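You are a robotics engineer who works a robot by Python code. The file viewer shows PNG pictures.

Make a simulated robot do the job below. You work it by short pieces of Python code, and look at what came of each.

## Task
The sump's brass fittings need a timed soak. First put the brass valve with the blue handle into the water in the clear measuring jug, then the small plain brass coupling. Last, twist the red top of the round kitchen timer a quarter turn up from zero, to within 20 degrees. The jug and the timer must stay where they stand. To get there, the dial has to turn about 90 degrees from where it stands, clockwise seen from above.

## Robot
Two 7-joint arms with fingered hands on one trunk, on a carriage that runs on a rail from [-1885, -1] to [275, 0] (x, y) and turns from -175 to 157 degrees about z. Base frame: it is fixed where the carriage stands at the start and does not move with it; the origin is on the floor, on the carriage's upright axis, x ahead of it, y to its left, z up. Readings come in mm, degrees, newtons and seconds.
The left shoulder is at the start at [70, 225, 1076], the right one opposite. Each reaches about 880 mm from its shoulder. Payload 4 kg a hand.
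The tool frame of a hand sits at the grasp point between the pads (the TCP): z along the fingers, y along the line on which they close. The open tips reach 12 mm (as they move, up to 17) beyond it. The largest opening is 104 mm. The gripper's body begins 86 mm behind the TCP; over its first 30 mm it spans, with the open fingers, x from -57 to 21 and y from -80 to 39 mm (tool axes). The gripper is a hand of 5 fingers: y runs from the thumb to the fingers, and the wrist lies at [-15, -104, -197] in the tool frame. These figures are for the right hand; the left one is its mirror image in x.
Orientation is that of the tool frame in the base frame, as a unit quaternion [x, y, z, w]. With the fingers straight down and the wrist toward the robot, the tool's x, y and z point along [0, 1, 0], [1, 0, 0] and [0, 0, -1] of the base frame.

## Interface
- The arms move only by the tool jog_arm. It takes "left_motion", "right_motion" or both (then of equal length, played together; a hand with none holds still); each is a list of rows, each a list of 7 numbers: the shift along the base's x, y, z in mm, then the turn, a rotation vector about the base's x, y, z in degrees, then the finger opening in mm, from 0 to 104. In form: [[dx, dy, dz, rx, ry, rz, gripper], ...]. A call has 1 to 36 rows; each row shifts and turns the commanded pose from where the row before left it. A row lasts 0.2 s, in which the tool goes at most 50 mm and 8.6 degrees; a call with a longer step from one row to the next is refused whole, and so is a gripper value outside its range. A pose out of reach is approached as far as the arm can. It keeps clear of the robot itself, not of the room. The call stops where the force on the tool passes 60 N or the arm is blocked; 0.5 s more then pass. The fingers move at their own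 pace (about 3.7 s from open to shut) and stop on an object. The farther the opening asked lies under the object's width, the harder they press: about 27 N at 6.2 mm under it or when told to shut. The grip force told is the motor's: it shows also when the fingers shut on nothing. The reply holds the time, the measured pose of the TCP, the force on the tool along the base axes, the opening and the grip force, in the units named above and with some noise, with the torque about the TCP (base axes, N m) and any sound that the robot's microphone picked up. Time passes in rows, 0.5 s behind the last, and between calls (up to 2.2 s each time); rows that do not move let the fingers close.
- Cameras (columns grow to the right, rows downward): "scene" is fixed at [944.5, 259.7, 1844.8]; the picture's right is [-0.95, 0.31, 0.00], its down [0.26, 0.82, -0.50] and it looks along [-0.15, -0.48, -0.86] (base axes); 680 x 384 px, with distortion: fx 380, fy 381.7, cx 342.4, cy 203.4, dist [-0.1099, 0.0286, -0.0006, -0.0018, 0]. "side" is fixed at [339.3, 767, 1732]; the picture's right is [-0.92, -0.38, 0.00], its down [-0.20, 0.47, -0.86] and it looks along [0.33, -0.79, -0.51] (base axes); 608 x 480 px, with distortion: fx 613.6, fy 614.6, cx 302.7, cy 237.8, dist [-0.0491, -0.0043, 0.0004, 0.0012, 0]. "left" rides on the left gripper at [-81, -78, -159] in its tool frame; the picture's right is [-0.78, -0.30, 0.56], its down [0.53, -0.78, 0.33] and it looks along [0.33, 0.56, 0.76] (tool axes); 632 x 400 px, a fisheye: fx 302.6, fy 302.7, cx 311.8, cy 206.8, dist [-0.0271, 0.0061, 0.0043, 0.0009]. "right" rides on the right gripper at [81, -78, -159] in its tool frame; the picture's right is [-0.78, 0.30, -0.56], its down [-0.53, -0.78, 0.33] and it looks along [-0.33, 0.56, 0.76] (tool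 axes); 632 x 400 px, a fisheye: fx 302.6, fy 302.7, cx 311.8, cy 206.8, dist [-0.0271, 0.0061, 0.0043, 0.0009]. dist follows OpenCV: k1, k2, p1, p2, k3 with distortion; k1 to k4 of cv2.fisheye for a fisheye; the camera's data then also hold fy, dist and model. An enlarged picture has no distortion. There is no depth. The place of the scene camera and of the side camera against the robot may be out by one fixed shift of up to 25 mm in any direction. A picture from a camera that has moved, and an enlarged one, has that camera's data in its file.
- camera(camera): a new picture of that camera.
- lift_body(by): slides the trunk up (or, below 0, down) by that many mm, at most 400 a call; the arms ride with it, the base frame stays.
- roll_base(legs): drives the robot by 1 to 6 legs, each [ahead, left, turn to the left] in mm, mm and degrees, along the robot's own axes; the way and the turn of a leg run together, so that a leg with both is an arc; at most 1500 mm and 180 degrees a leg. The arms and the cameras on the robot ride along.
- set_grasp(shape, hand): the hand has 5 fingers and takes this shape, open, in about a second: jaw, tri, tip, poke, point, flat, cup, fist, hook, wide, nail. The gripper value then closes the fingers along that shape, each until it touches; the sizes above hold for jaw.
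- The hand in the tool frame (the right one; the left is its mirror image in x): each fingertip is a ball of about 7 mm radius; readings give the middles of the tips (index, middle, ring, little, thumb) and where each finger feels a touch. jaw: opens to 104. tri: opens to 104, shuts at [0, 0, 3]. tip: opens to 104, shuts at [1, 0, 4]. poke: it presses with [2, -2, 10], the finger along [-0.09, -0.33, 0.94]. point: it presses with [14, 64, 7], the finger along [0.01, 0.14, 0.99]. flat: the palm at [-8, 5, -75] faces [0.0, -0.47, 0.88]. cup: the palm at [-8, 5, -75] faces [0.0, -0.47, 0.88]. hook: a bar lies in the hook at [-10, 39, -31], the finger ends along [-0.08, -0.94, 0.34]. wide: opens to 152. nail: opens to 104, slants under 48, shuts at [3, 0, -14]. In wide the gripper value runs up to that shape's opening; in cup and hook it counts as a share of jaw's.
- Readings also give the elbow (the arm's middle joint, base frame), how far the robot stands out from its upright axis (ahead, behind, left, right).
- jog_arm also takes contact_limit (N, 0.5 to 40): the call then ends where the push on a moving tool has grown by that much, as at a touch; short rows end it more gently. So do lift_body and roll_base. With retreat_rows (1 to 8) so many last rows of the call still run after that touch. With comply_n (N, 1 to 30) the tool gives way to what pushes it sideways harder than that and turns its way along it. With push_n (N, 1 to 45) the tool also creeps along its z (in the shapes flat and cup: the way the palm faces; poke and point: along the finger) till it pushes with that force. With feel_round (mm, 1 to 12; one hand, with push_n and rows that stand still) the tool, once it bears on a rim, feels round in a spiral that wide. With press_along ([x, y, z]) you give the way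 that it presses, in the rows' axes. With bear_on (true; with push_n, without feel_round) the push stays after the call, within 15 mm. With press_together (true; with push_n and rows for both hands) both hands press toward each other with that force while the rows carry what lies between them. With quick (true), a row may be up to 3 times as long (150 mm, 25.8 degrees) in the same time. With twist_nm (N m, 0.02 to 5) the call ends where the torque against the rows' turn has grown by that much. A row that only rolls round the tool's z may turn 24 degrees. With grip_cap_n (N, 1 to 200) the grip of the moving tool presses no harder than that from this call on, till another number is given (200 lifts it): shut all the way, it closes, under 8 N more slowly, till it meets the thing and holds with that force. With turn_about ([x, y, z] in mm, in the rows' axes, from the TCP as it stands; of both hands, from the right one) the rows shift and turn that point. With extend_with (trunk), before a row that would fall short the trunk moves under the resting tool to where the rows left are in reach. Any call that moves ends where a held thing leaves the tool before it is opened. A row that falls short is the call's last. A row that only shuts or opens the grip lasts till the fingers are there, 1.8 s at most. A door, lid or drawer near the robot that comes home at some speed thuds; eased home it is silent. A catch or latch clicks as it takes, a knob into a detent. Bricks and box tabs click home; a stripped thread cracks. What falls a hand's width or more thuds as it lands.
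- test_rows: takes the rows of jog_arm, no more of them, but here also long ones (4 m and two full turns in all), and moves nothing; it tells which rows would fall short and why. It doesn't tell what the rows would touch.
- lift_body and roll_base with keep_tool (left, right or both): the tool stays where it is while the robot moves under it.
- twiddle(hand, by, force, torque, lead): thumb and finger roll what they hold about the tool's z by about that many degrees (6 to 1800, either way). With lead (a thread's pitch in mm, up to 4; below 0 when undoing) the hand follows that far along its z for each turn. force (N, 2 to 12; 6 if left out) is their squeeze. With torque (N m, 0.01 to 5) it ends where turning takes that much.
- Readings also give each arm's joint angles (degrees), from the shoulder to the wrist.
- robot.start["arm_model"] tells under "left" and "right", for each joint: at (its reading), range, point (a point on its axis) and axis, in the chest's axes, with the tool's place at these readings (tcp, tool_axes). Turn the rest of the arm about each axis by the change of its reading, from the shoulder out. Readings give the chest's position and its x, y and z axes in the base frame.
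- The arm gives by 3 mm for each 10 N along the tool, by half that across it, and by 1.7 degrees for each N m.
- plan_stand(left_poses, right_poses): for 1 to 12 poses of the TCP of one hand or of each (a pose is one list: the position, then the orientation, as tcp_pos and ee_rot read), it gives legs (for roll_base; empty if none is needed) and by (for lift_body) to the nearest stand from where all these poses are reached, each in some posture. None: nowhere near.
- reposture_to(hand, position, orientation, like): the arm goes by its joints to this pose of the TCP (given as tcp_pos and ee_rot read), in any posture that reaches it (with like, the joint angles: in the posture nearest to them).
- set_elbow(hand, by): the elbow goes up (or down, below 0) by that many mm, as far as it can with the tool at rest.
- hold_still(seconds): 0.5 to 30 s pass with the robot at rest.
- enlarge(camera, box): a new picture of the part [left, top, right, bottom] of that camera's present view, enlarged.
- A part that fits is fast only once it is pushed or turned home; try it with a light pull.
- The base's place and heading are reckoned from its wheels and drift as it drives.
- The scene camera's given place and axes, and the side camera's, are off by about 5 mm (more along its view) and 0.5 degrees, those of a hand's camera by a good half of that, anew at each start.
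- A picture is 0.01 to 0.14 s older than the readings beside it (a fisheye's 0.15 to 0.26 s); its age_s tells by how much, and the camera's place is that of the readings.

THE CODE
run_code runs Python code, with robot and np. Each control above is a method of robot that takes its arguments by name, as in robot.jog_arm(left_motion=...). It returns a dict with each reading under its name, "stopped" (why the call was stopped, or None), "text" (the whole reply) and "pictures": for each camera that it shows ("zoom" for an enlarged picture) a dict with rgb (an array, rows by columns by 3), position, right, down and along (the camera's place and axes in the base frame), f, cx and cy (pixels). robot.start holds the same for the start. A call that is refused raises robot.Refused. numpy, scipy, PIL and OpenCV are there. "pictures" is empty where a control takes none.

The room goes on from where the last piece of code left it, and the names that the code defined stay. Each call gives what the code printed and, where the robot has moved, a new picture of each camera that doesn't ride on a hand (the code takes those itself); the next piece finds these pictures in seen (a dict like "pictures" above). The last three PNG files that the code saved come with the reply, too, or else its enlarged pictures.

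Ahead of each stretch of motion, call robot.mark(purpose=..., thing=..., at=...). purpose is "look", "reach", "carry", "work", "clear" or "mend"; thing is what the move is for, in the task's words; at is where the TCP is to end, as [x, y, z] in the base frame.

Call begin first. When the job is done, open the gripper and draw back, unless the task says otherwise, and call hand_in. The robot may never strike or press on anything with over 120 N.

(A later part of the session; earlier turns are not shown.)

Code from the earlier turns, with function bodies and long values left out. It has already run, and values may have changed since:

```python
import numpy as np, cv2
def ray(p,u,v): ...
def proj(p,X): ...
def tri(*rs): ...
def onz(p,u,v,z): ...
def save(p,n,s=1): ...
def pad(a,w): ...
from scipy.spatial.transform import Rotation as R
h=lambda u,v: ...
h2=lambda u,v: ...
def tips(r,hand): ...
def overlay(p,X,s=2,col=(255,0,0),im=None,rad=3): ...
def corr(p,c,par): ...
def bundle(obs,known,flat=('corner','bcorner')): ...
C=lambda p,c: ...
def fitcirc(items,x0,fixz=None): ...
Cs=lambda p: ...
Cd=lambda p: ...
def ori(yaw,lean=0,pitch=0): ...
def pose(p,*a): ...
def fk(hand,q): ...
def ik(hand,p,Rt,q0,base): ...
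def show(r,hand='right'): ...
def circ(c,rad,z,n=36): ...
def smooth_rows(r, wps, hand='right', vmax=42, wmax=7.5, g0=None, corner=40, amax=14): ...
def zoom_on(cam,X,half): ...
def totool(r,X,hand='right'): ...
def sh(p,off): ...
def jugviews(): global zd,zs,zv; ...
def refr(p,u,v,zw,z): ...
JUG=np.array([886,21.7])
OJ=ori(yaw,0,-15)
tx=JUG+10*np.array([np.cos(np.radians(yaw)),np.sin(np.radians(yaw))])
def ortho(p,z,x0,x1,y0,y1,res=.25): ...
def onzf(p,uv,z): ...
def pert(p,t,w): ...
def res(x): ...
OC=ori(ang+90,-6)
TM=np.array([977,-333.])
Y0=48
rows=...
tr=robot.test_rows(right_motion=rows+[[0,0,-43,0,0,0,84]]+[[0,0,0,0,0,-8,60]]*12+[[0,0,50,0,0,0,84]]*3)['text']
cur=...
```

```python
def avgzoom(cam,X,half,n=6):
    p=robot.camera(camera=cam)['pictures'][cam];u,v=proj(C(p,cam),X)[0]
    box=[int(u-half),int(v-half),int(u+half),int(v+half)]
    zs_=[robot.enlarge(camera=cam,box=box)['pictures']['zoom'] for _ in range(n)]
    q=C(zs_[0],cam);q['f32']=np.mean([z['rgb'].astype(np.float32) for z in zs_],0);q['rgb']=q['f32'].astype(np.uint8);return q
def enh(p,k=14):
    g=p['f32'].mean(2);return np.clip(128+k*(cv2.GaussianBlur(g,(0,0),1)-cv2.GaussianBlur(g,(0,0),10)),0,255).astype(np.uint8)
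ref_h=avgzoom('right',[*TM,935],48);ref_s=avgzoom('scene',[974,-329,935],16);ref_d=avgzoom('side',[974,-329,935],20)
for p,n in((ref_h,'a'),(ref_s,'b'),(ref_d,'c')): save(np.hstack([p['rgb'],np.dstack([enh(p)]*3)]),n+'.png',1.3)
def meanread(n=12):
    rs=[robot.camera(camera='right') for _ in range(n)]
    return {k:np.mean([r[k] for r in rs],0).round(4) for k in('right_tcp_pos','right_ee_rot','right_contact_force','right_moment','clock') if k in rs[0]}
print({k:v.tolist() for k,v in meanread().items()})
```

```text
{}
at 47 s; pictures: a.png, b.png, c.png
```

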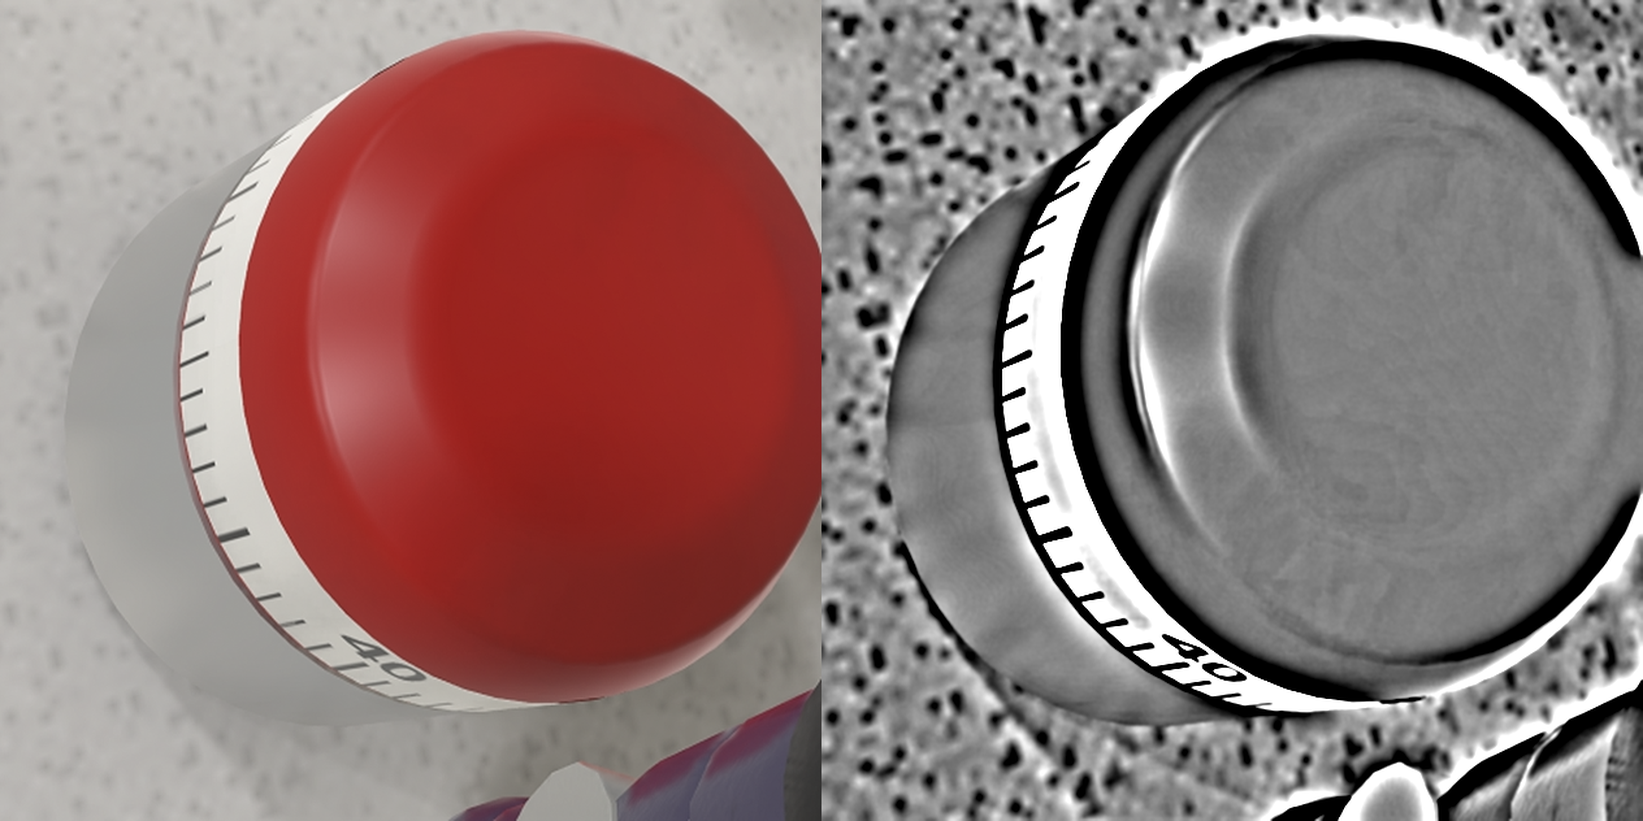

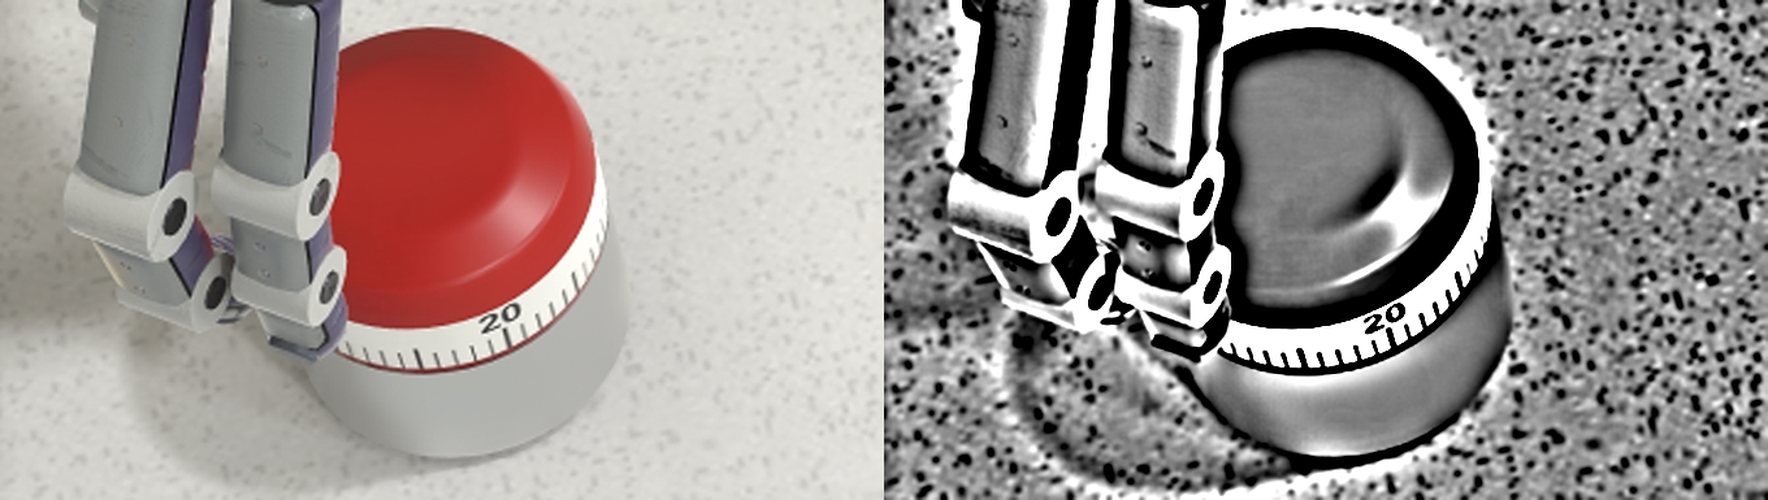

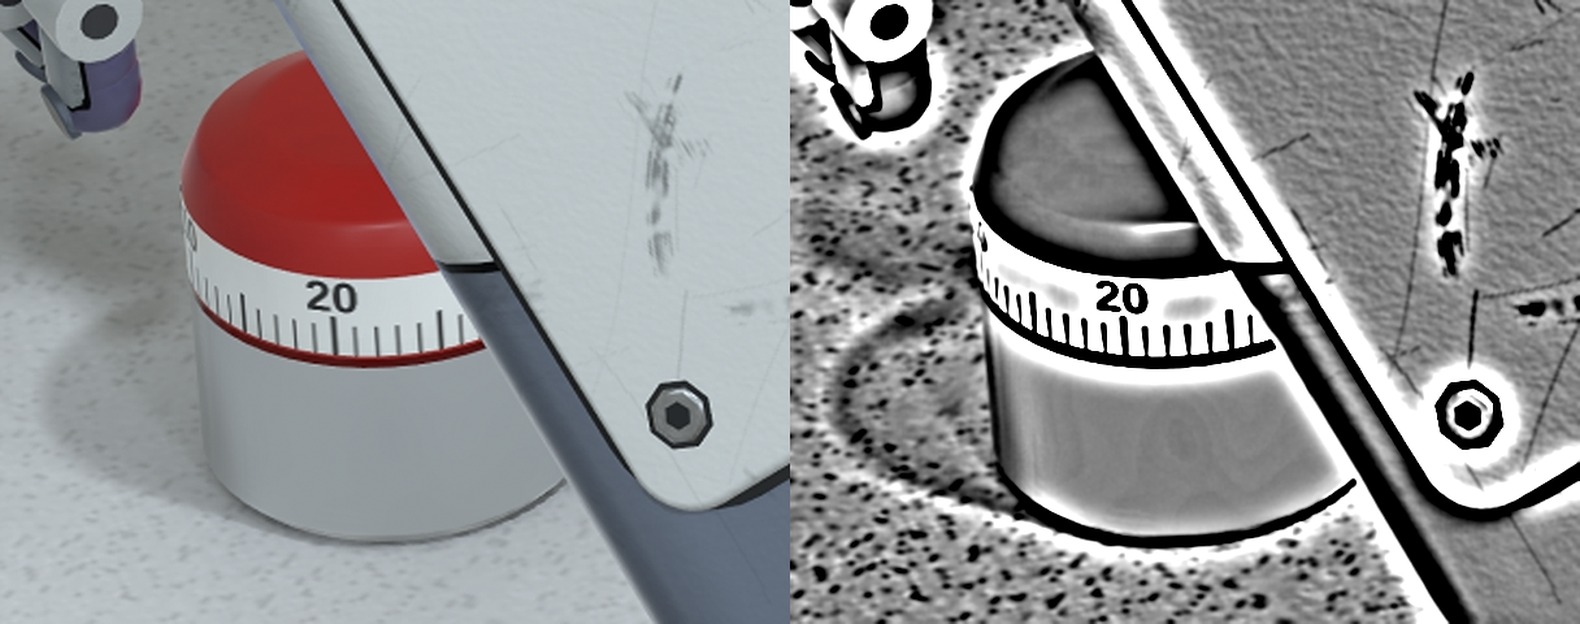

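```python
rows=smooth_rows(cur,[([976.6,-332.7,957.5],ori(Y0),76)],g0=84,vmax=12,amax=6)
cur=robot.jog_arm(right_motion=rows);show(cur);pre=cur
if cur['stopped'] is None and np.linalg.norm(cur['right_contact_force'])<3:
    cur=robot.jog_arm(right_motion=[[0,0,0,0,0,0,48]],grip_cap_n=20);show(cur)
zv=zoom_on('right',[*TM,945],95);save(overlay(zv,np.vstack([circ(TM,31,958),circ(TM,31,943),tips(cur,'right')]),col=(0,255,0),rad=2),'a.png')
zs=zoom_on('scene',[*TM,960],24);save(zs,'b.png',2)
zd=zoom_on('side',[*TM,950],26);save(zd,'c.png',2)
```

```text
stopped None t 48.6
  right_tcp_pos [977.7, -334.1, 957.6]
  right_ee_rot [0.361, 0.933, -0.002, -0.001]
  right_contact_force [0.3, -0.7, 0.2]
  right_moment [0.0, 0.02, 0.01]
  right_finger_gap 74.9
  right_grip_force 0.1
  right_shape tri
  right_fingertips [[8.6, 45.2, 4.0], [-9.2, 46.7, 2.5], [-24.8, -7.4, -56.1], [-36.4, -8.3, -62.3], [0.6, -45.8, 3.5]]
  right_joint angles [2.7, 78.2, 29.0, 75.8, 91.3, -87.2, -35.1]
  right_elbow [627.5, -439.9, 1017.1]
  right joints allow a turn about the tool's z of [210.0, -10.0]
stopped None t 49.7
  left_mean force [-0.14, -0.18, 0.2]
  right_tcp_pos [977.9, -334.1, 957.8]
  right_ee_rot [0.361, 0.933, -0.001, -0.001]
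  right_contact_force [0.3, 0.8, 0.1]
  right_mean force [-0.18, -0.1, 0.3]
  right_moment [-0.02, 0.01, 0.0]
  right_finger_gap 53.2
  right_grip_force 20.1
  right_shape tri
  right_fingertips [[9.0, 34.7, 3.9], [-9.1, 34.6, 3.6], [-24.4, -7.6, -59.6], [-36.2, -6.7, -66.0], [-0.5, -35.1, 3.4]]
  right_touch [[8.9, 30.8, 4.0], [-8.6, 31.1, 4.3], None, None, [0.2, -28.8, 3.1]]
  right_joint angles [2.6, 78.1, 29.2, 75.8, 91.3, -87.2, -35.1]
  right_elbow [627.5, -439.9, 1017.1]
  right joints allow a turn about the tool's z of [210.0, -10.0]
at 50 s; pictures: scene, side, a.png, b.png, c.png
```

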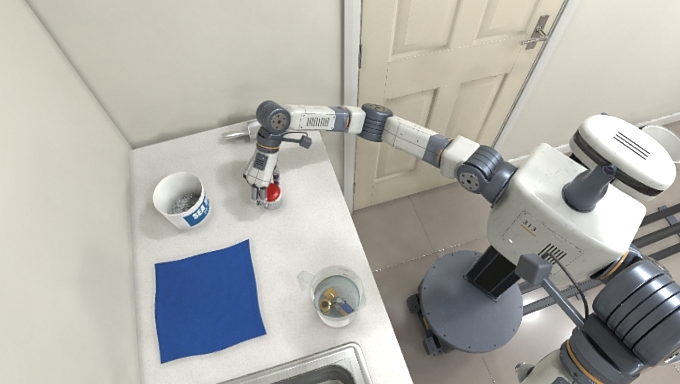

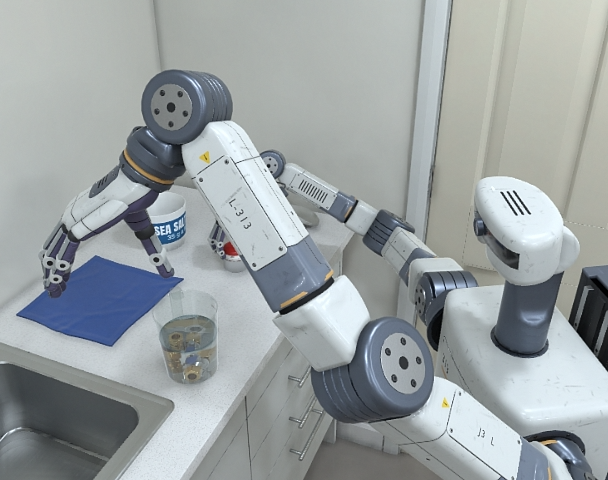

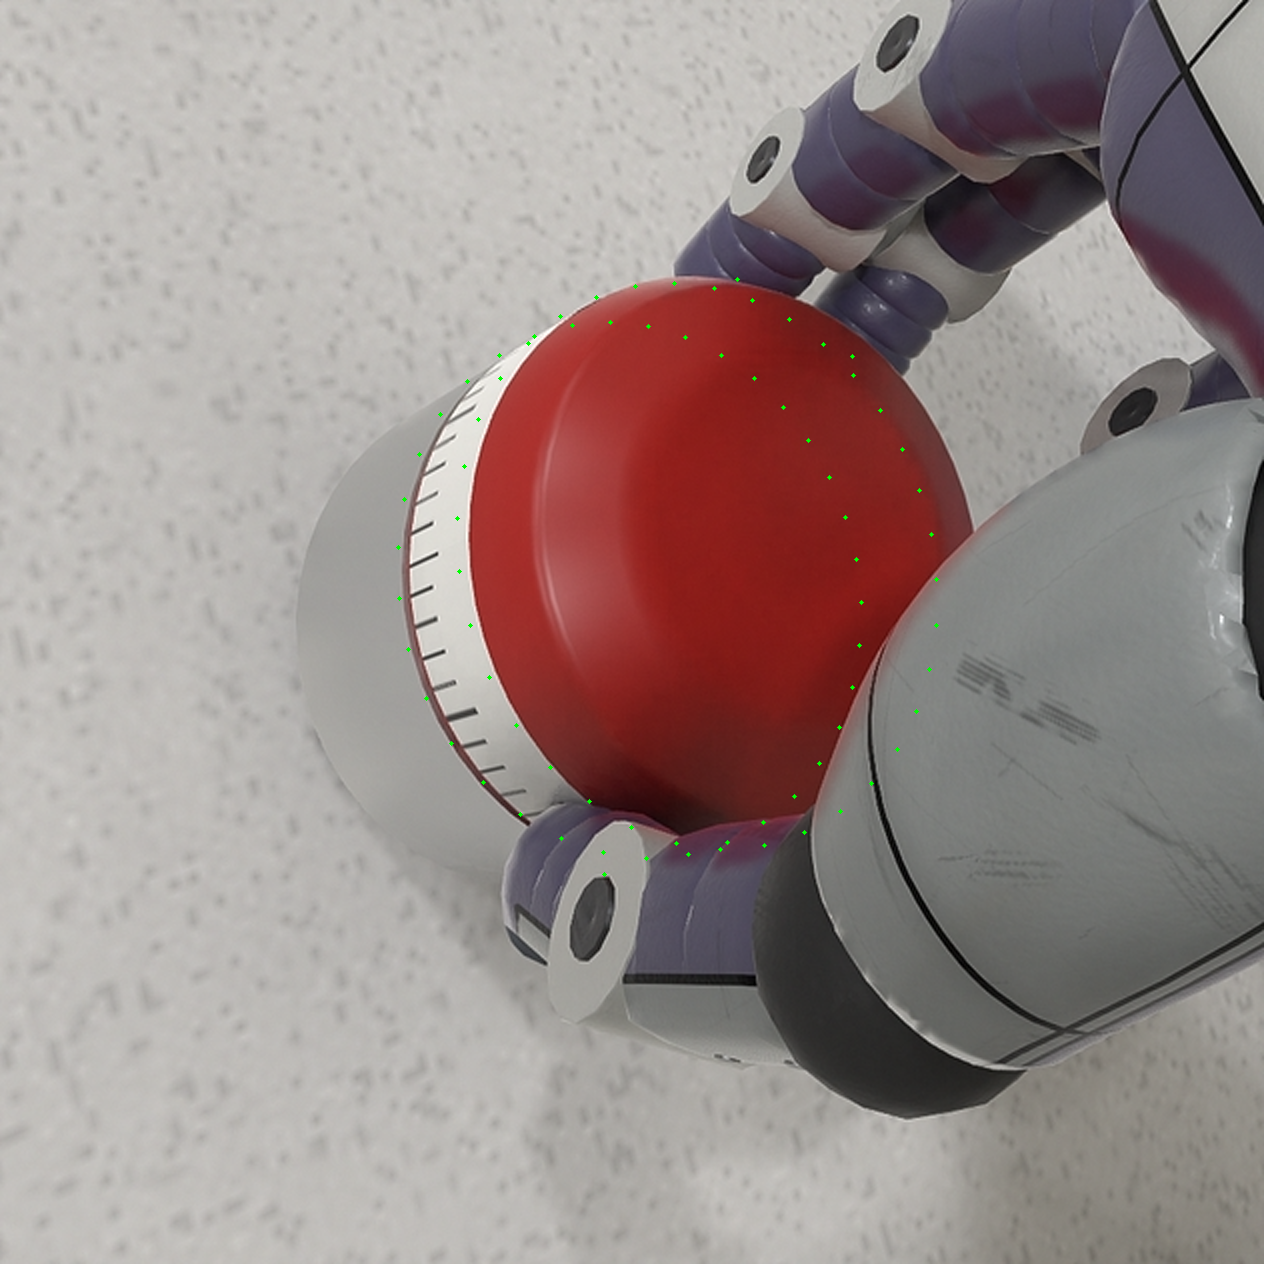

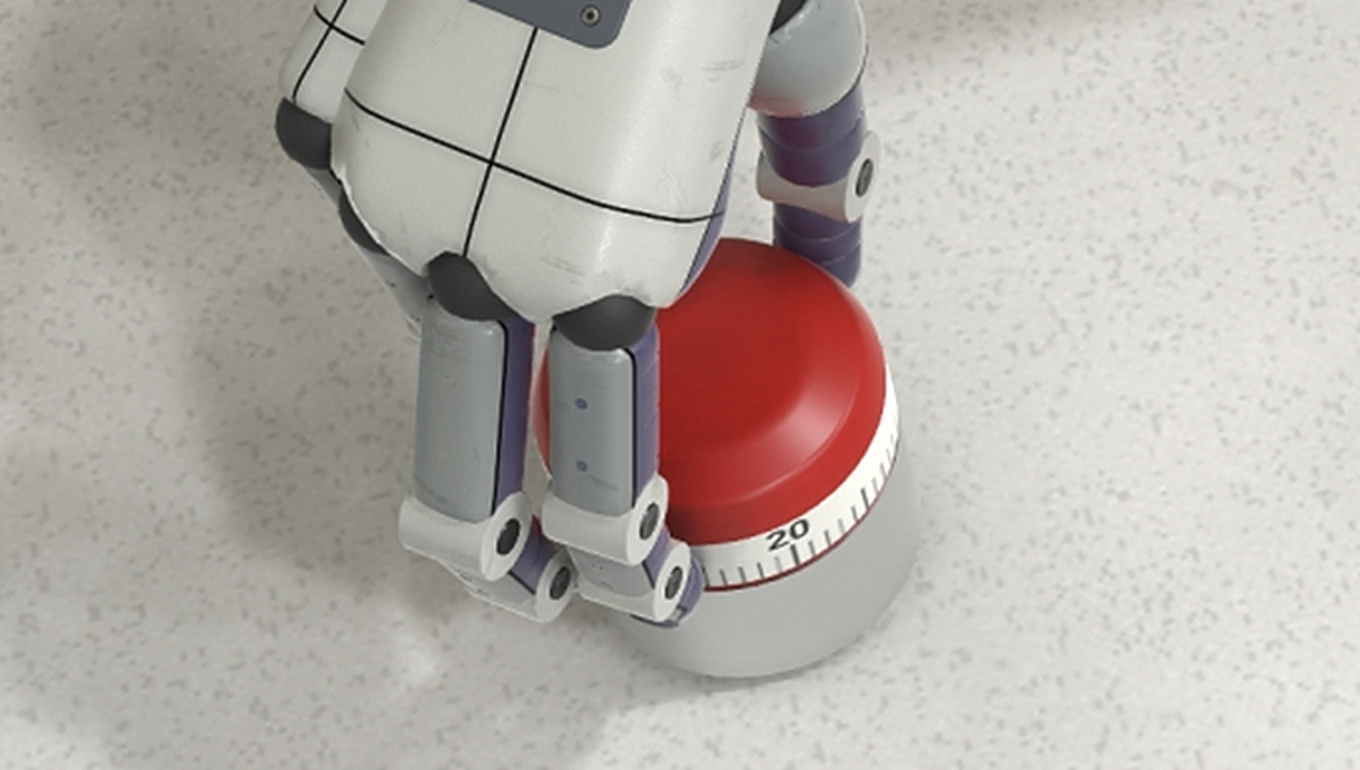

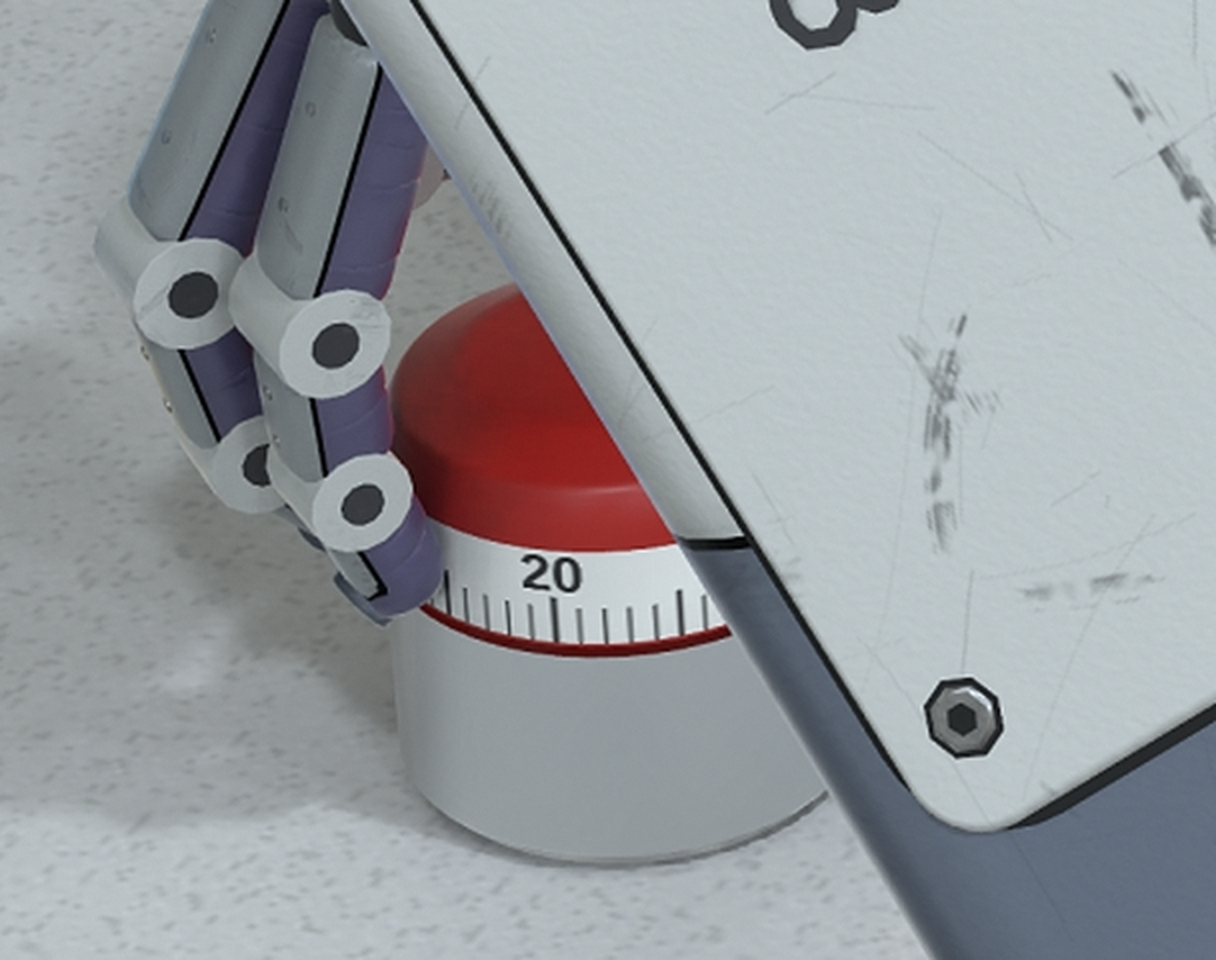

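```python
zv0=zv;g0=cur
w=np.array([2,4.5]+[6.6]*12+[4.5,2]);w*=91.5/w.sum()
rows=[[0,0,0,0,0,0,48]]*3+[[0,0,0,0,0,-float(a),48] for a in w]
print(robot.test_rows(right_motion=rows)['text'])
robot.mark(purpose='work',thing='red top of the round kitchen timer',at=[978,-334,956])
cur=robot.jog_arm(right_motion=rows,push_n=7,turn_about=[0.8,0.9,0],twist_nm=0.45);show(cur)
print(cur['text'][-600:])
def yawof(r):
    y=R.from_quat(r['right_ee_rot']).apply([0,1,0]);return np.degrees(np.arctan2(y[1],y[0]))
print(yawof(g0),yawof(cur))
zv=zoom_on('right',[*TM,945],95);save(zv,'a.png',2)
zs=zoom_on('scene',[*TM,960],24);save(zs,'b.png',2)
zd=zoom_on('side',[*TM,950],26);save(zd,'c.png',2)
```

```text
every row is in reach
right fingertips at the last pose, as now bent (base frame): [[1009.0, -352.0, 954.0], [997.0, -365.0, 954.0], [956.0, -347.0, 1018.0], [948.0, -355.0, 1024.0], [953.0, -311.0, 955.0]]
stopped None t 53.9
  right_tcp_pos [977.8, -333.0, 957.4]
  right_ee_rot [0.92, 0.392, 0.003, -0.001]
  right_contact_force [1.2, -0.6, 6.6]
  right_moment [-0.03, -0.03, 0.0]
  right_finger_gap 52.1
  right_grip_force 17.6
  right_shape tri
  right_fingertips [[9.0, 34.7, 3.9], [-9.1, 34.6, 3.6], [-25.7, -3.5, -66.2], [-37.3, -5.5, -69.4], [0.7, -34.9, 3.6]]
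  right_touch [[7.4, 30.8, 3.8], [-8.8, 31.6, 4.4], None, None, [0.2, -30.6, 3.4]]
  right_joint angles [0.5, 89.9, 12.6, 97.4, 55.2, -94.9, 75.4]
  right_elbow [632.6, -446.0, 1081.1]
  right joints allow a turn about the tool's z of [120.0, -140.0]
 [[9.0, 34.7, 3.9], [-9.1, 34.6, 3.6], [-25.7, -3.5, -66.2], [-37.3, -5.5, -69.4], [0.7, -34.9, 3.6]]
right_touch: [[7.4, 30.8, 3.8], [-8.8, 31.6, 4.4], -, -, [0.2, -30.6, 3.4]]
right_joint angles: [0.5, 89.9, 12.6, 97.4, 55.2, -94.9, 75.4]
right_elbow: [632.6, -446.0, 1081.1]
right joints allow a turn about the tool's z of: [120.0, -140.0]
trunk travel left (down, up): [-572.0, 368.0]
robot x, y, heading: [278.8, 0.2, 29.5]
stands out: [662.0, 2127.0, 1291.0, 709.0]
chest position: [273.3, -0.3, 1077.4]
chest axes: [[0.8677, 0.4971, 0.0005], [-0.4971, 0.8677, -0.0007], [-0.0008, 0.0004, 1.0]]
47.69479426862267 -43.8436496404756
at 54 s; pictures: scene, side, a.png, b.png, c.png
```

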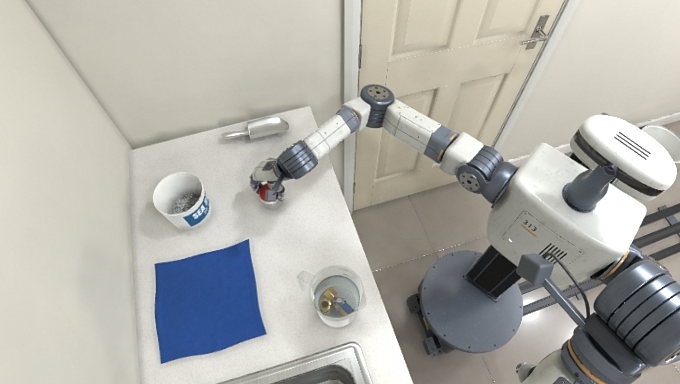

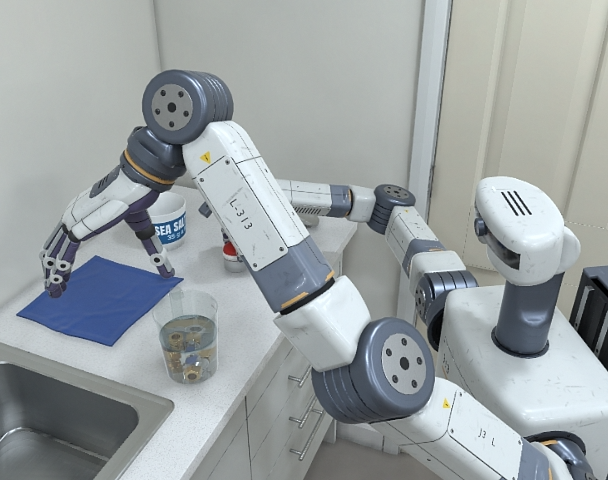

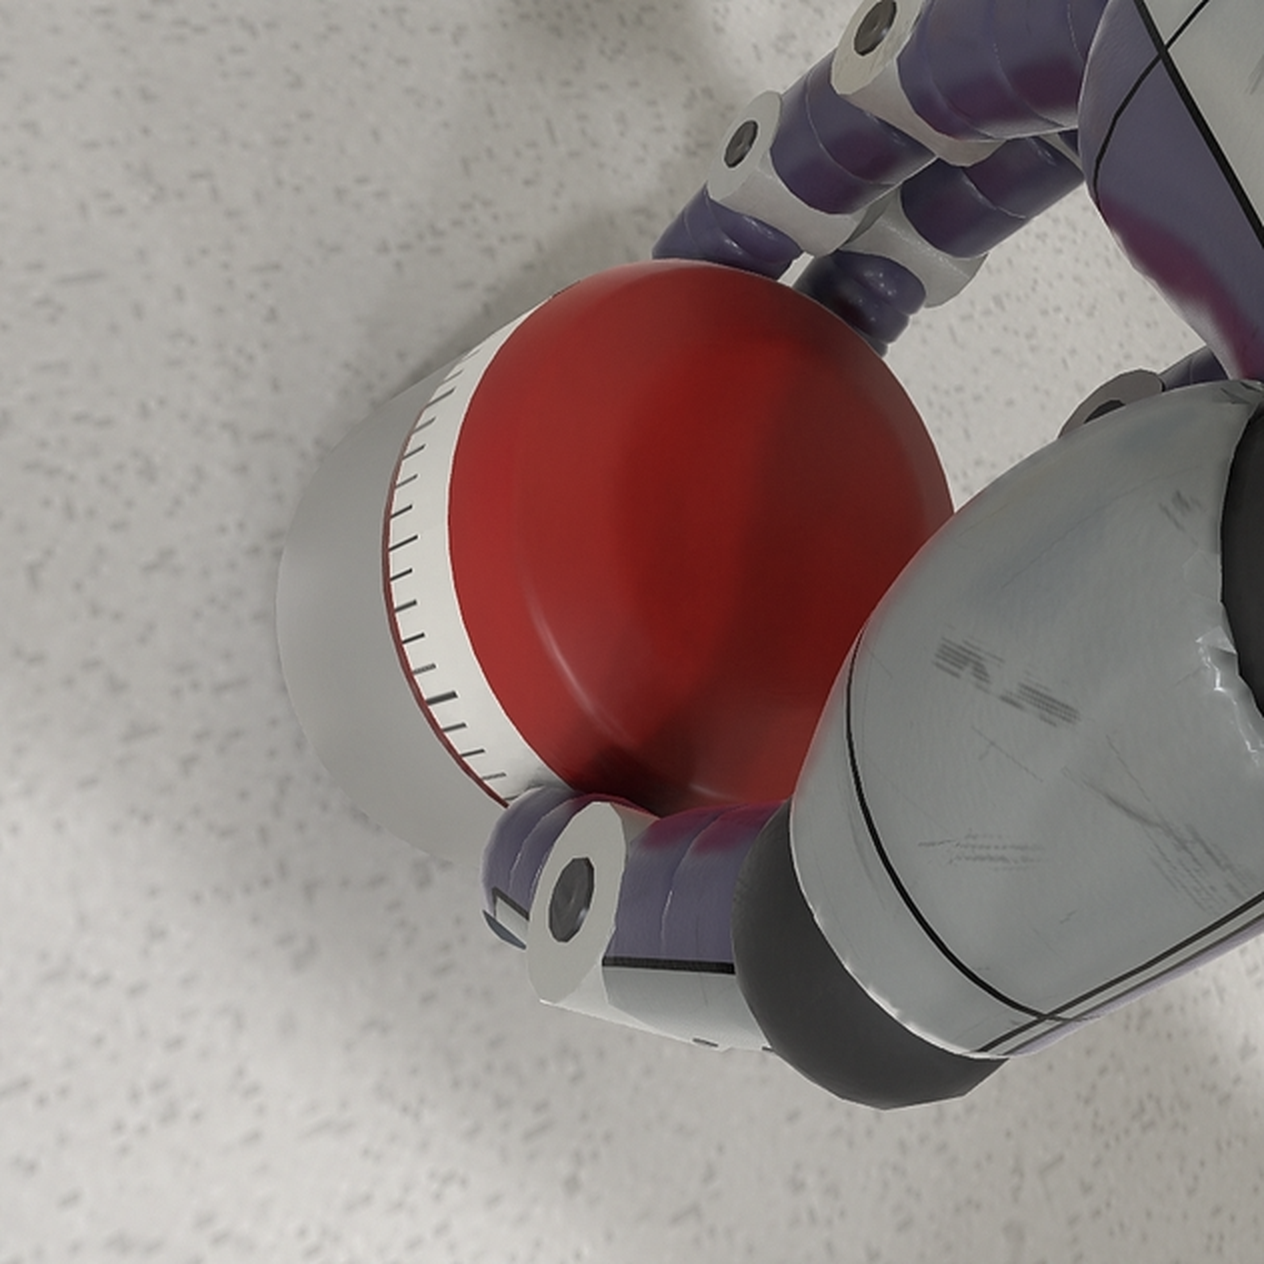

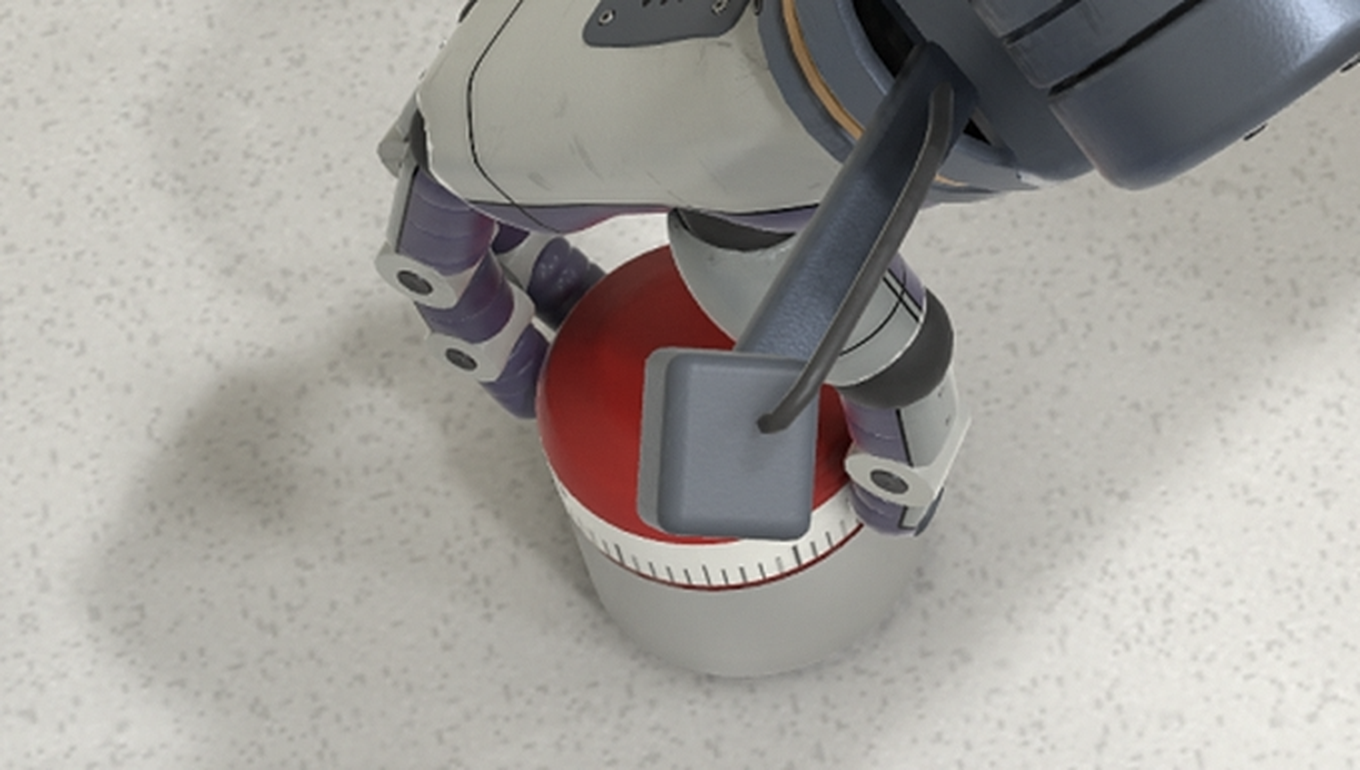

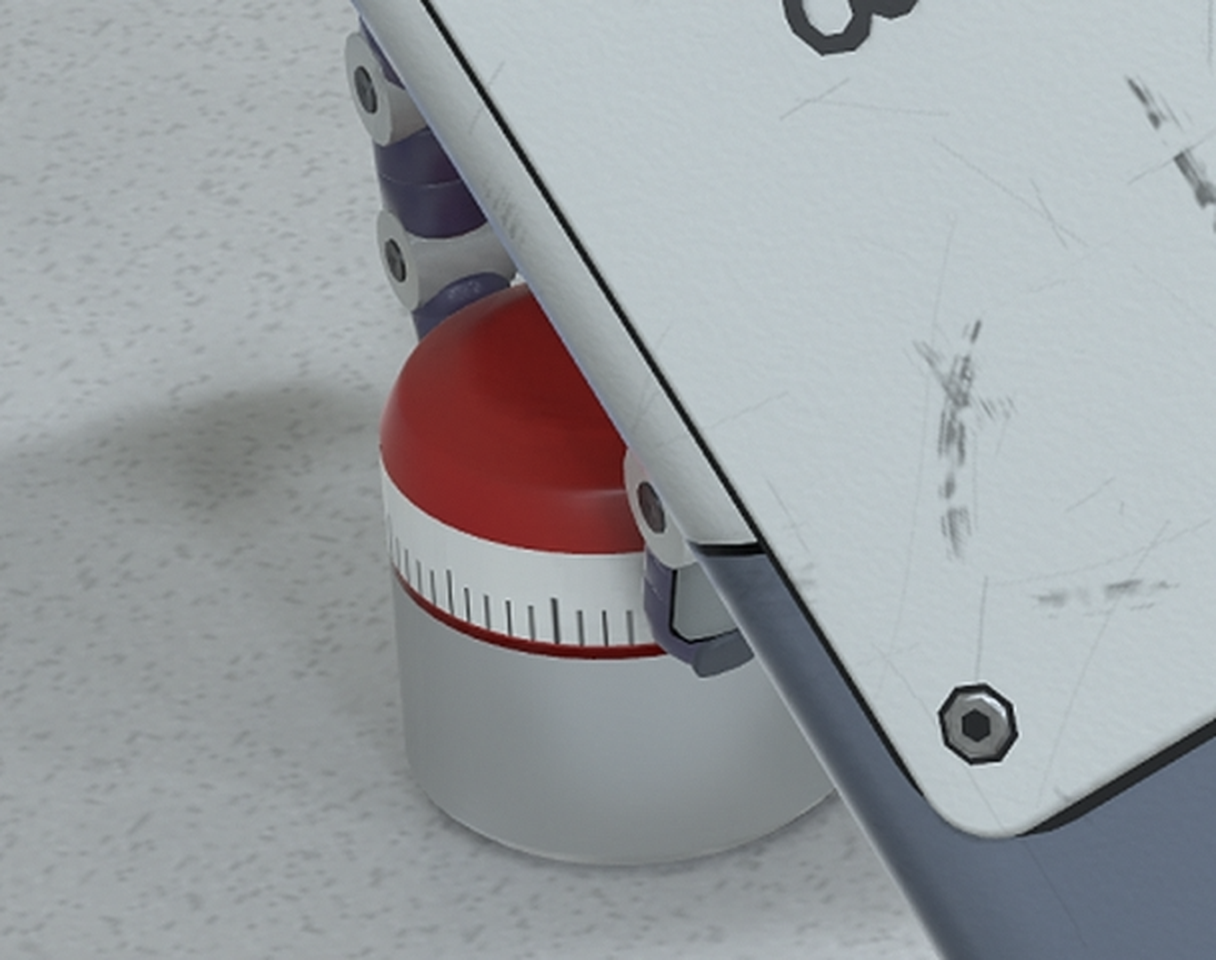

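```python
now_h=avgzoom('right',[*TM,935],60);now_s=avgzoom('scene',[974,-329,935],16);now_d=avgzoom('side',[974,-329,935],20)
def unwrap(p,c,rad,z0,z1,a0,a1,da=.25,dz=.125):
    A,Z=np.meshgrid(np.radians(np.arange(a0,a1,da)),np.arange(z1,z0,-dz))
    uv=proj(p,np.c_[c[0]+rad*np.cos(A.ravel()),c[1]+rad*np.sin(A.ravel()),Z.ravel()]).reshape(*A.shape,2).astype(np.float32)
    return cv2.remap(p['f32'].mean(2),uv[...,0],uv[...,1],cv2.INTER_CUBIC)
def hp(g,k=90): return np.clip(128+k*(cv2.GaussianBlur(g,(0,0),2)-cv2.GaussianBlur(g,(0,0),9)),0,255).astype(np.uint8)
U=[unwrap(p,[974.3,-328.9],31,919,945,50,150) for p in(ref_d,now_d,ref_s,now_s)]
save(np.vstack([np.hstack([hp(U[0]),hp(U[2])]),np.hstack([hp(U[1]),hp(U[3])])]),'a.png',2)
save(np.hstack([now_h['rgb'],np.dstack([enh(now_h)]*3)]),'b.png',1.3)
```

```text
at 54 s; pictures: a.png, b.png
```

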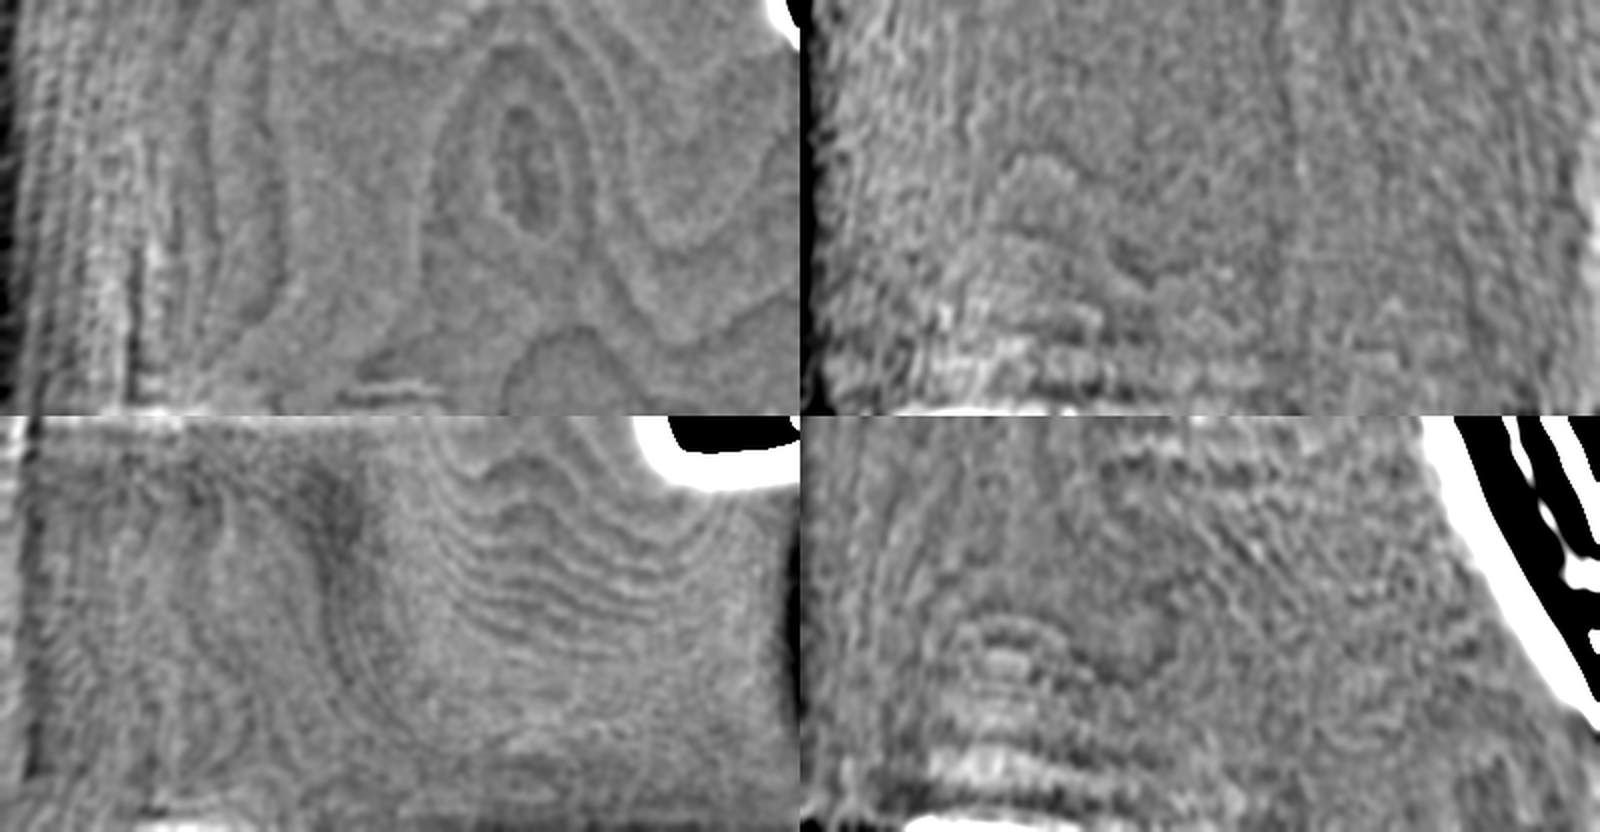

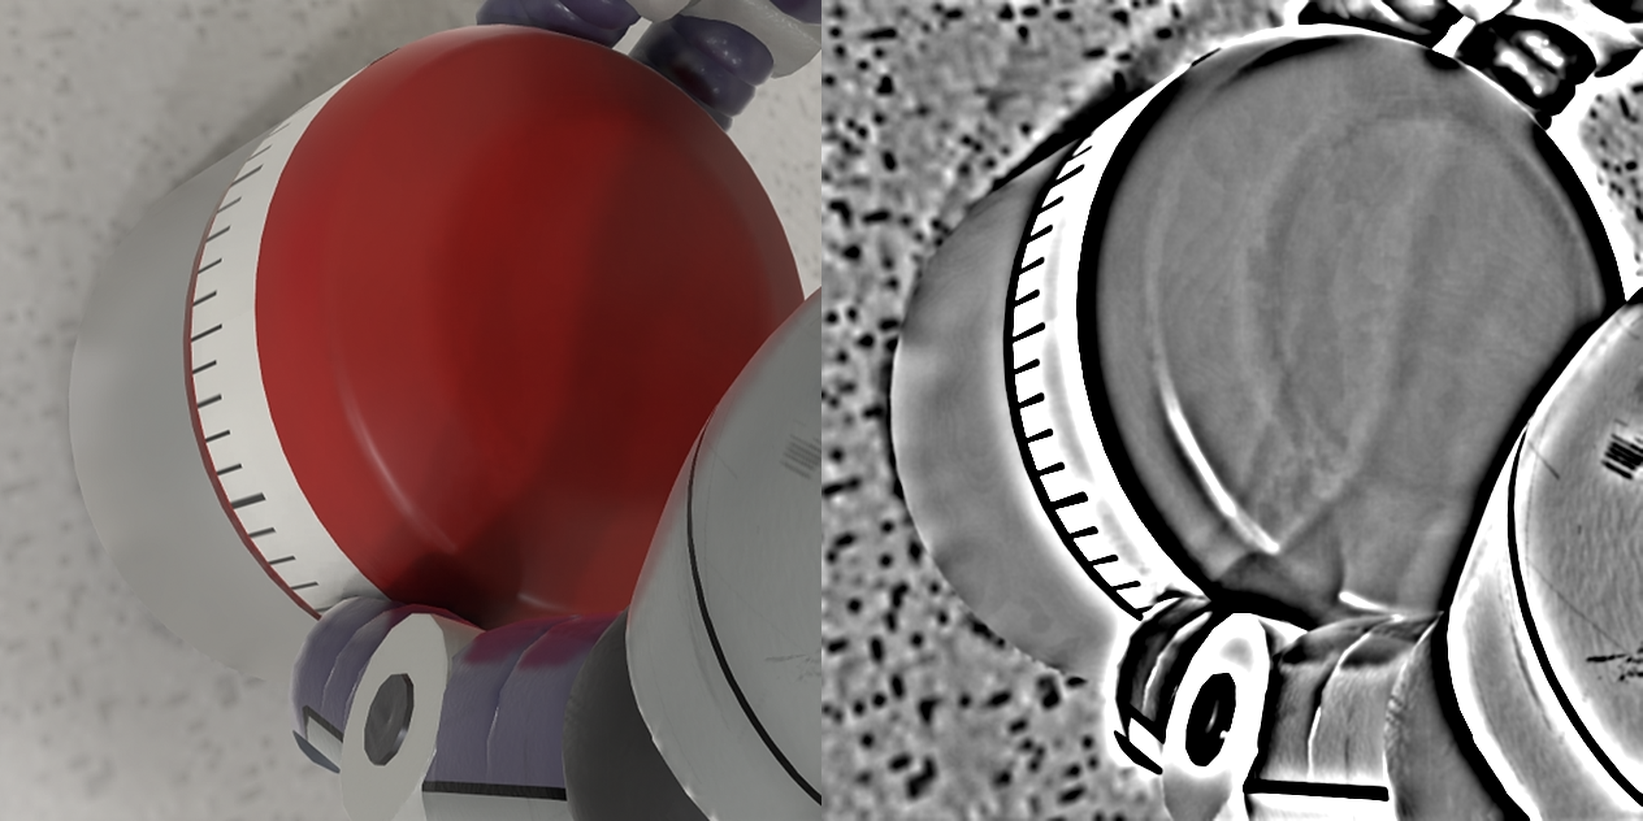

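```python
p0=np.array(cur['right_tcp_pos']);y0=yawof(cur)
END=[1000,-315,1085];OE=ori(-88,-18)
rows=[[0,0,1.5,0,0,0,56],[0,0,0,0,0,0,78]]+smooth_rows(cur,[(p0+[0,0,40],ori(y0),80),(END,OE,84)],g0=78,vmax=30,amax=9,corner=24)
tr=robot.test_rows(right_motion=rows)['text'];print(len(rows),tr)
cam=np.array(END)+OE.apply([81,-78,-159]);print(cam,np.degrees(np.arctan2(*(cam[:2]-TM)[::-1])))
q,e,pts=ik('right',END,OE,np.array(cur['right_joint angles']),[273.3,-.4,29.8,1077]);print(q.round(),e,pts[3].round(),pts[5].round())
if tr.startswith('every row') and pts[3][2]>1050:
    robot.mark(purpose='clear',thing='red top of the round kitchen timer',at=END)
    cur=robot.jog_arm(right_motion=rows);show(cur)
    zv=zoom_on('right',[*TM,940],45);save(zv,'a.png',2)
    zs=zoom_on('scene',[*TM,960],24);save(zs,'b.png',2)
    zd=zoom_on('side',[*JUG,1030],85);save(zd,'c.png',2)
```

```text
13 every row is in reach
right fingertips at the last pose, as now bent (base frame): [[1008.0, -349.0, 1075.0], [991.0, -350.0, 1080.0], [997.0, -311.0, 1152.0], [987.0, -310.0, 1160.0], [998.0, -280.0, 1079.0]]
[1123.37 -232.64 1211.19] 34.43567445395298
[ -46.  138.   20.   41.  100. -112.   84.] 0.03243414447146985 [ 727. -254. 1245.] [1043. -209. 1277.]
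stopped None t 57.5
  right_tcp_pos [1000.1, -314.3, 1081.5]
  right_ee_rot [0.987, 0.018, -0.16, 0.002]
  right_contact_force [0.2, -0.4, 0.6]
  right_moment [0.01, 0.0, -0.02]
  right_finger_gap 84.7
  right_grip_force 0.1
  right_shape tri
  right_fingertips [[10.1, 49.1, 4.0], [-9.1, 48.4, 3.8], [-23.9, -7.4, -55.6], [-36.0, -8.2, -62.6], [0.2, -49.9, 3.1]]
  right_joint angles [-46.1, 136.7, 24.6, 42.2, 96.1, -113.4, 84.7]
  right_elbow [729.2, -261.1, 1235.9]
  right joints allow a turn about the tool's z of [10.0, -140.0]
at 58 s; pictures: scene, side, a.png, b.png, c.png
```

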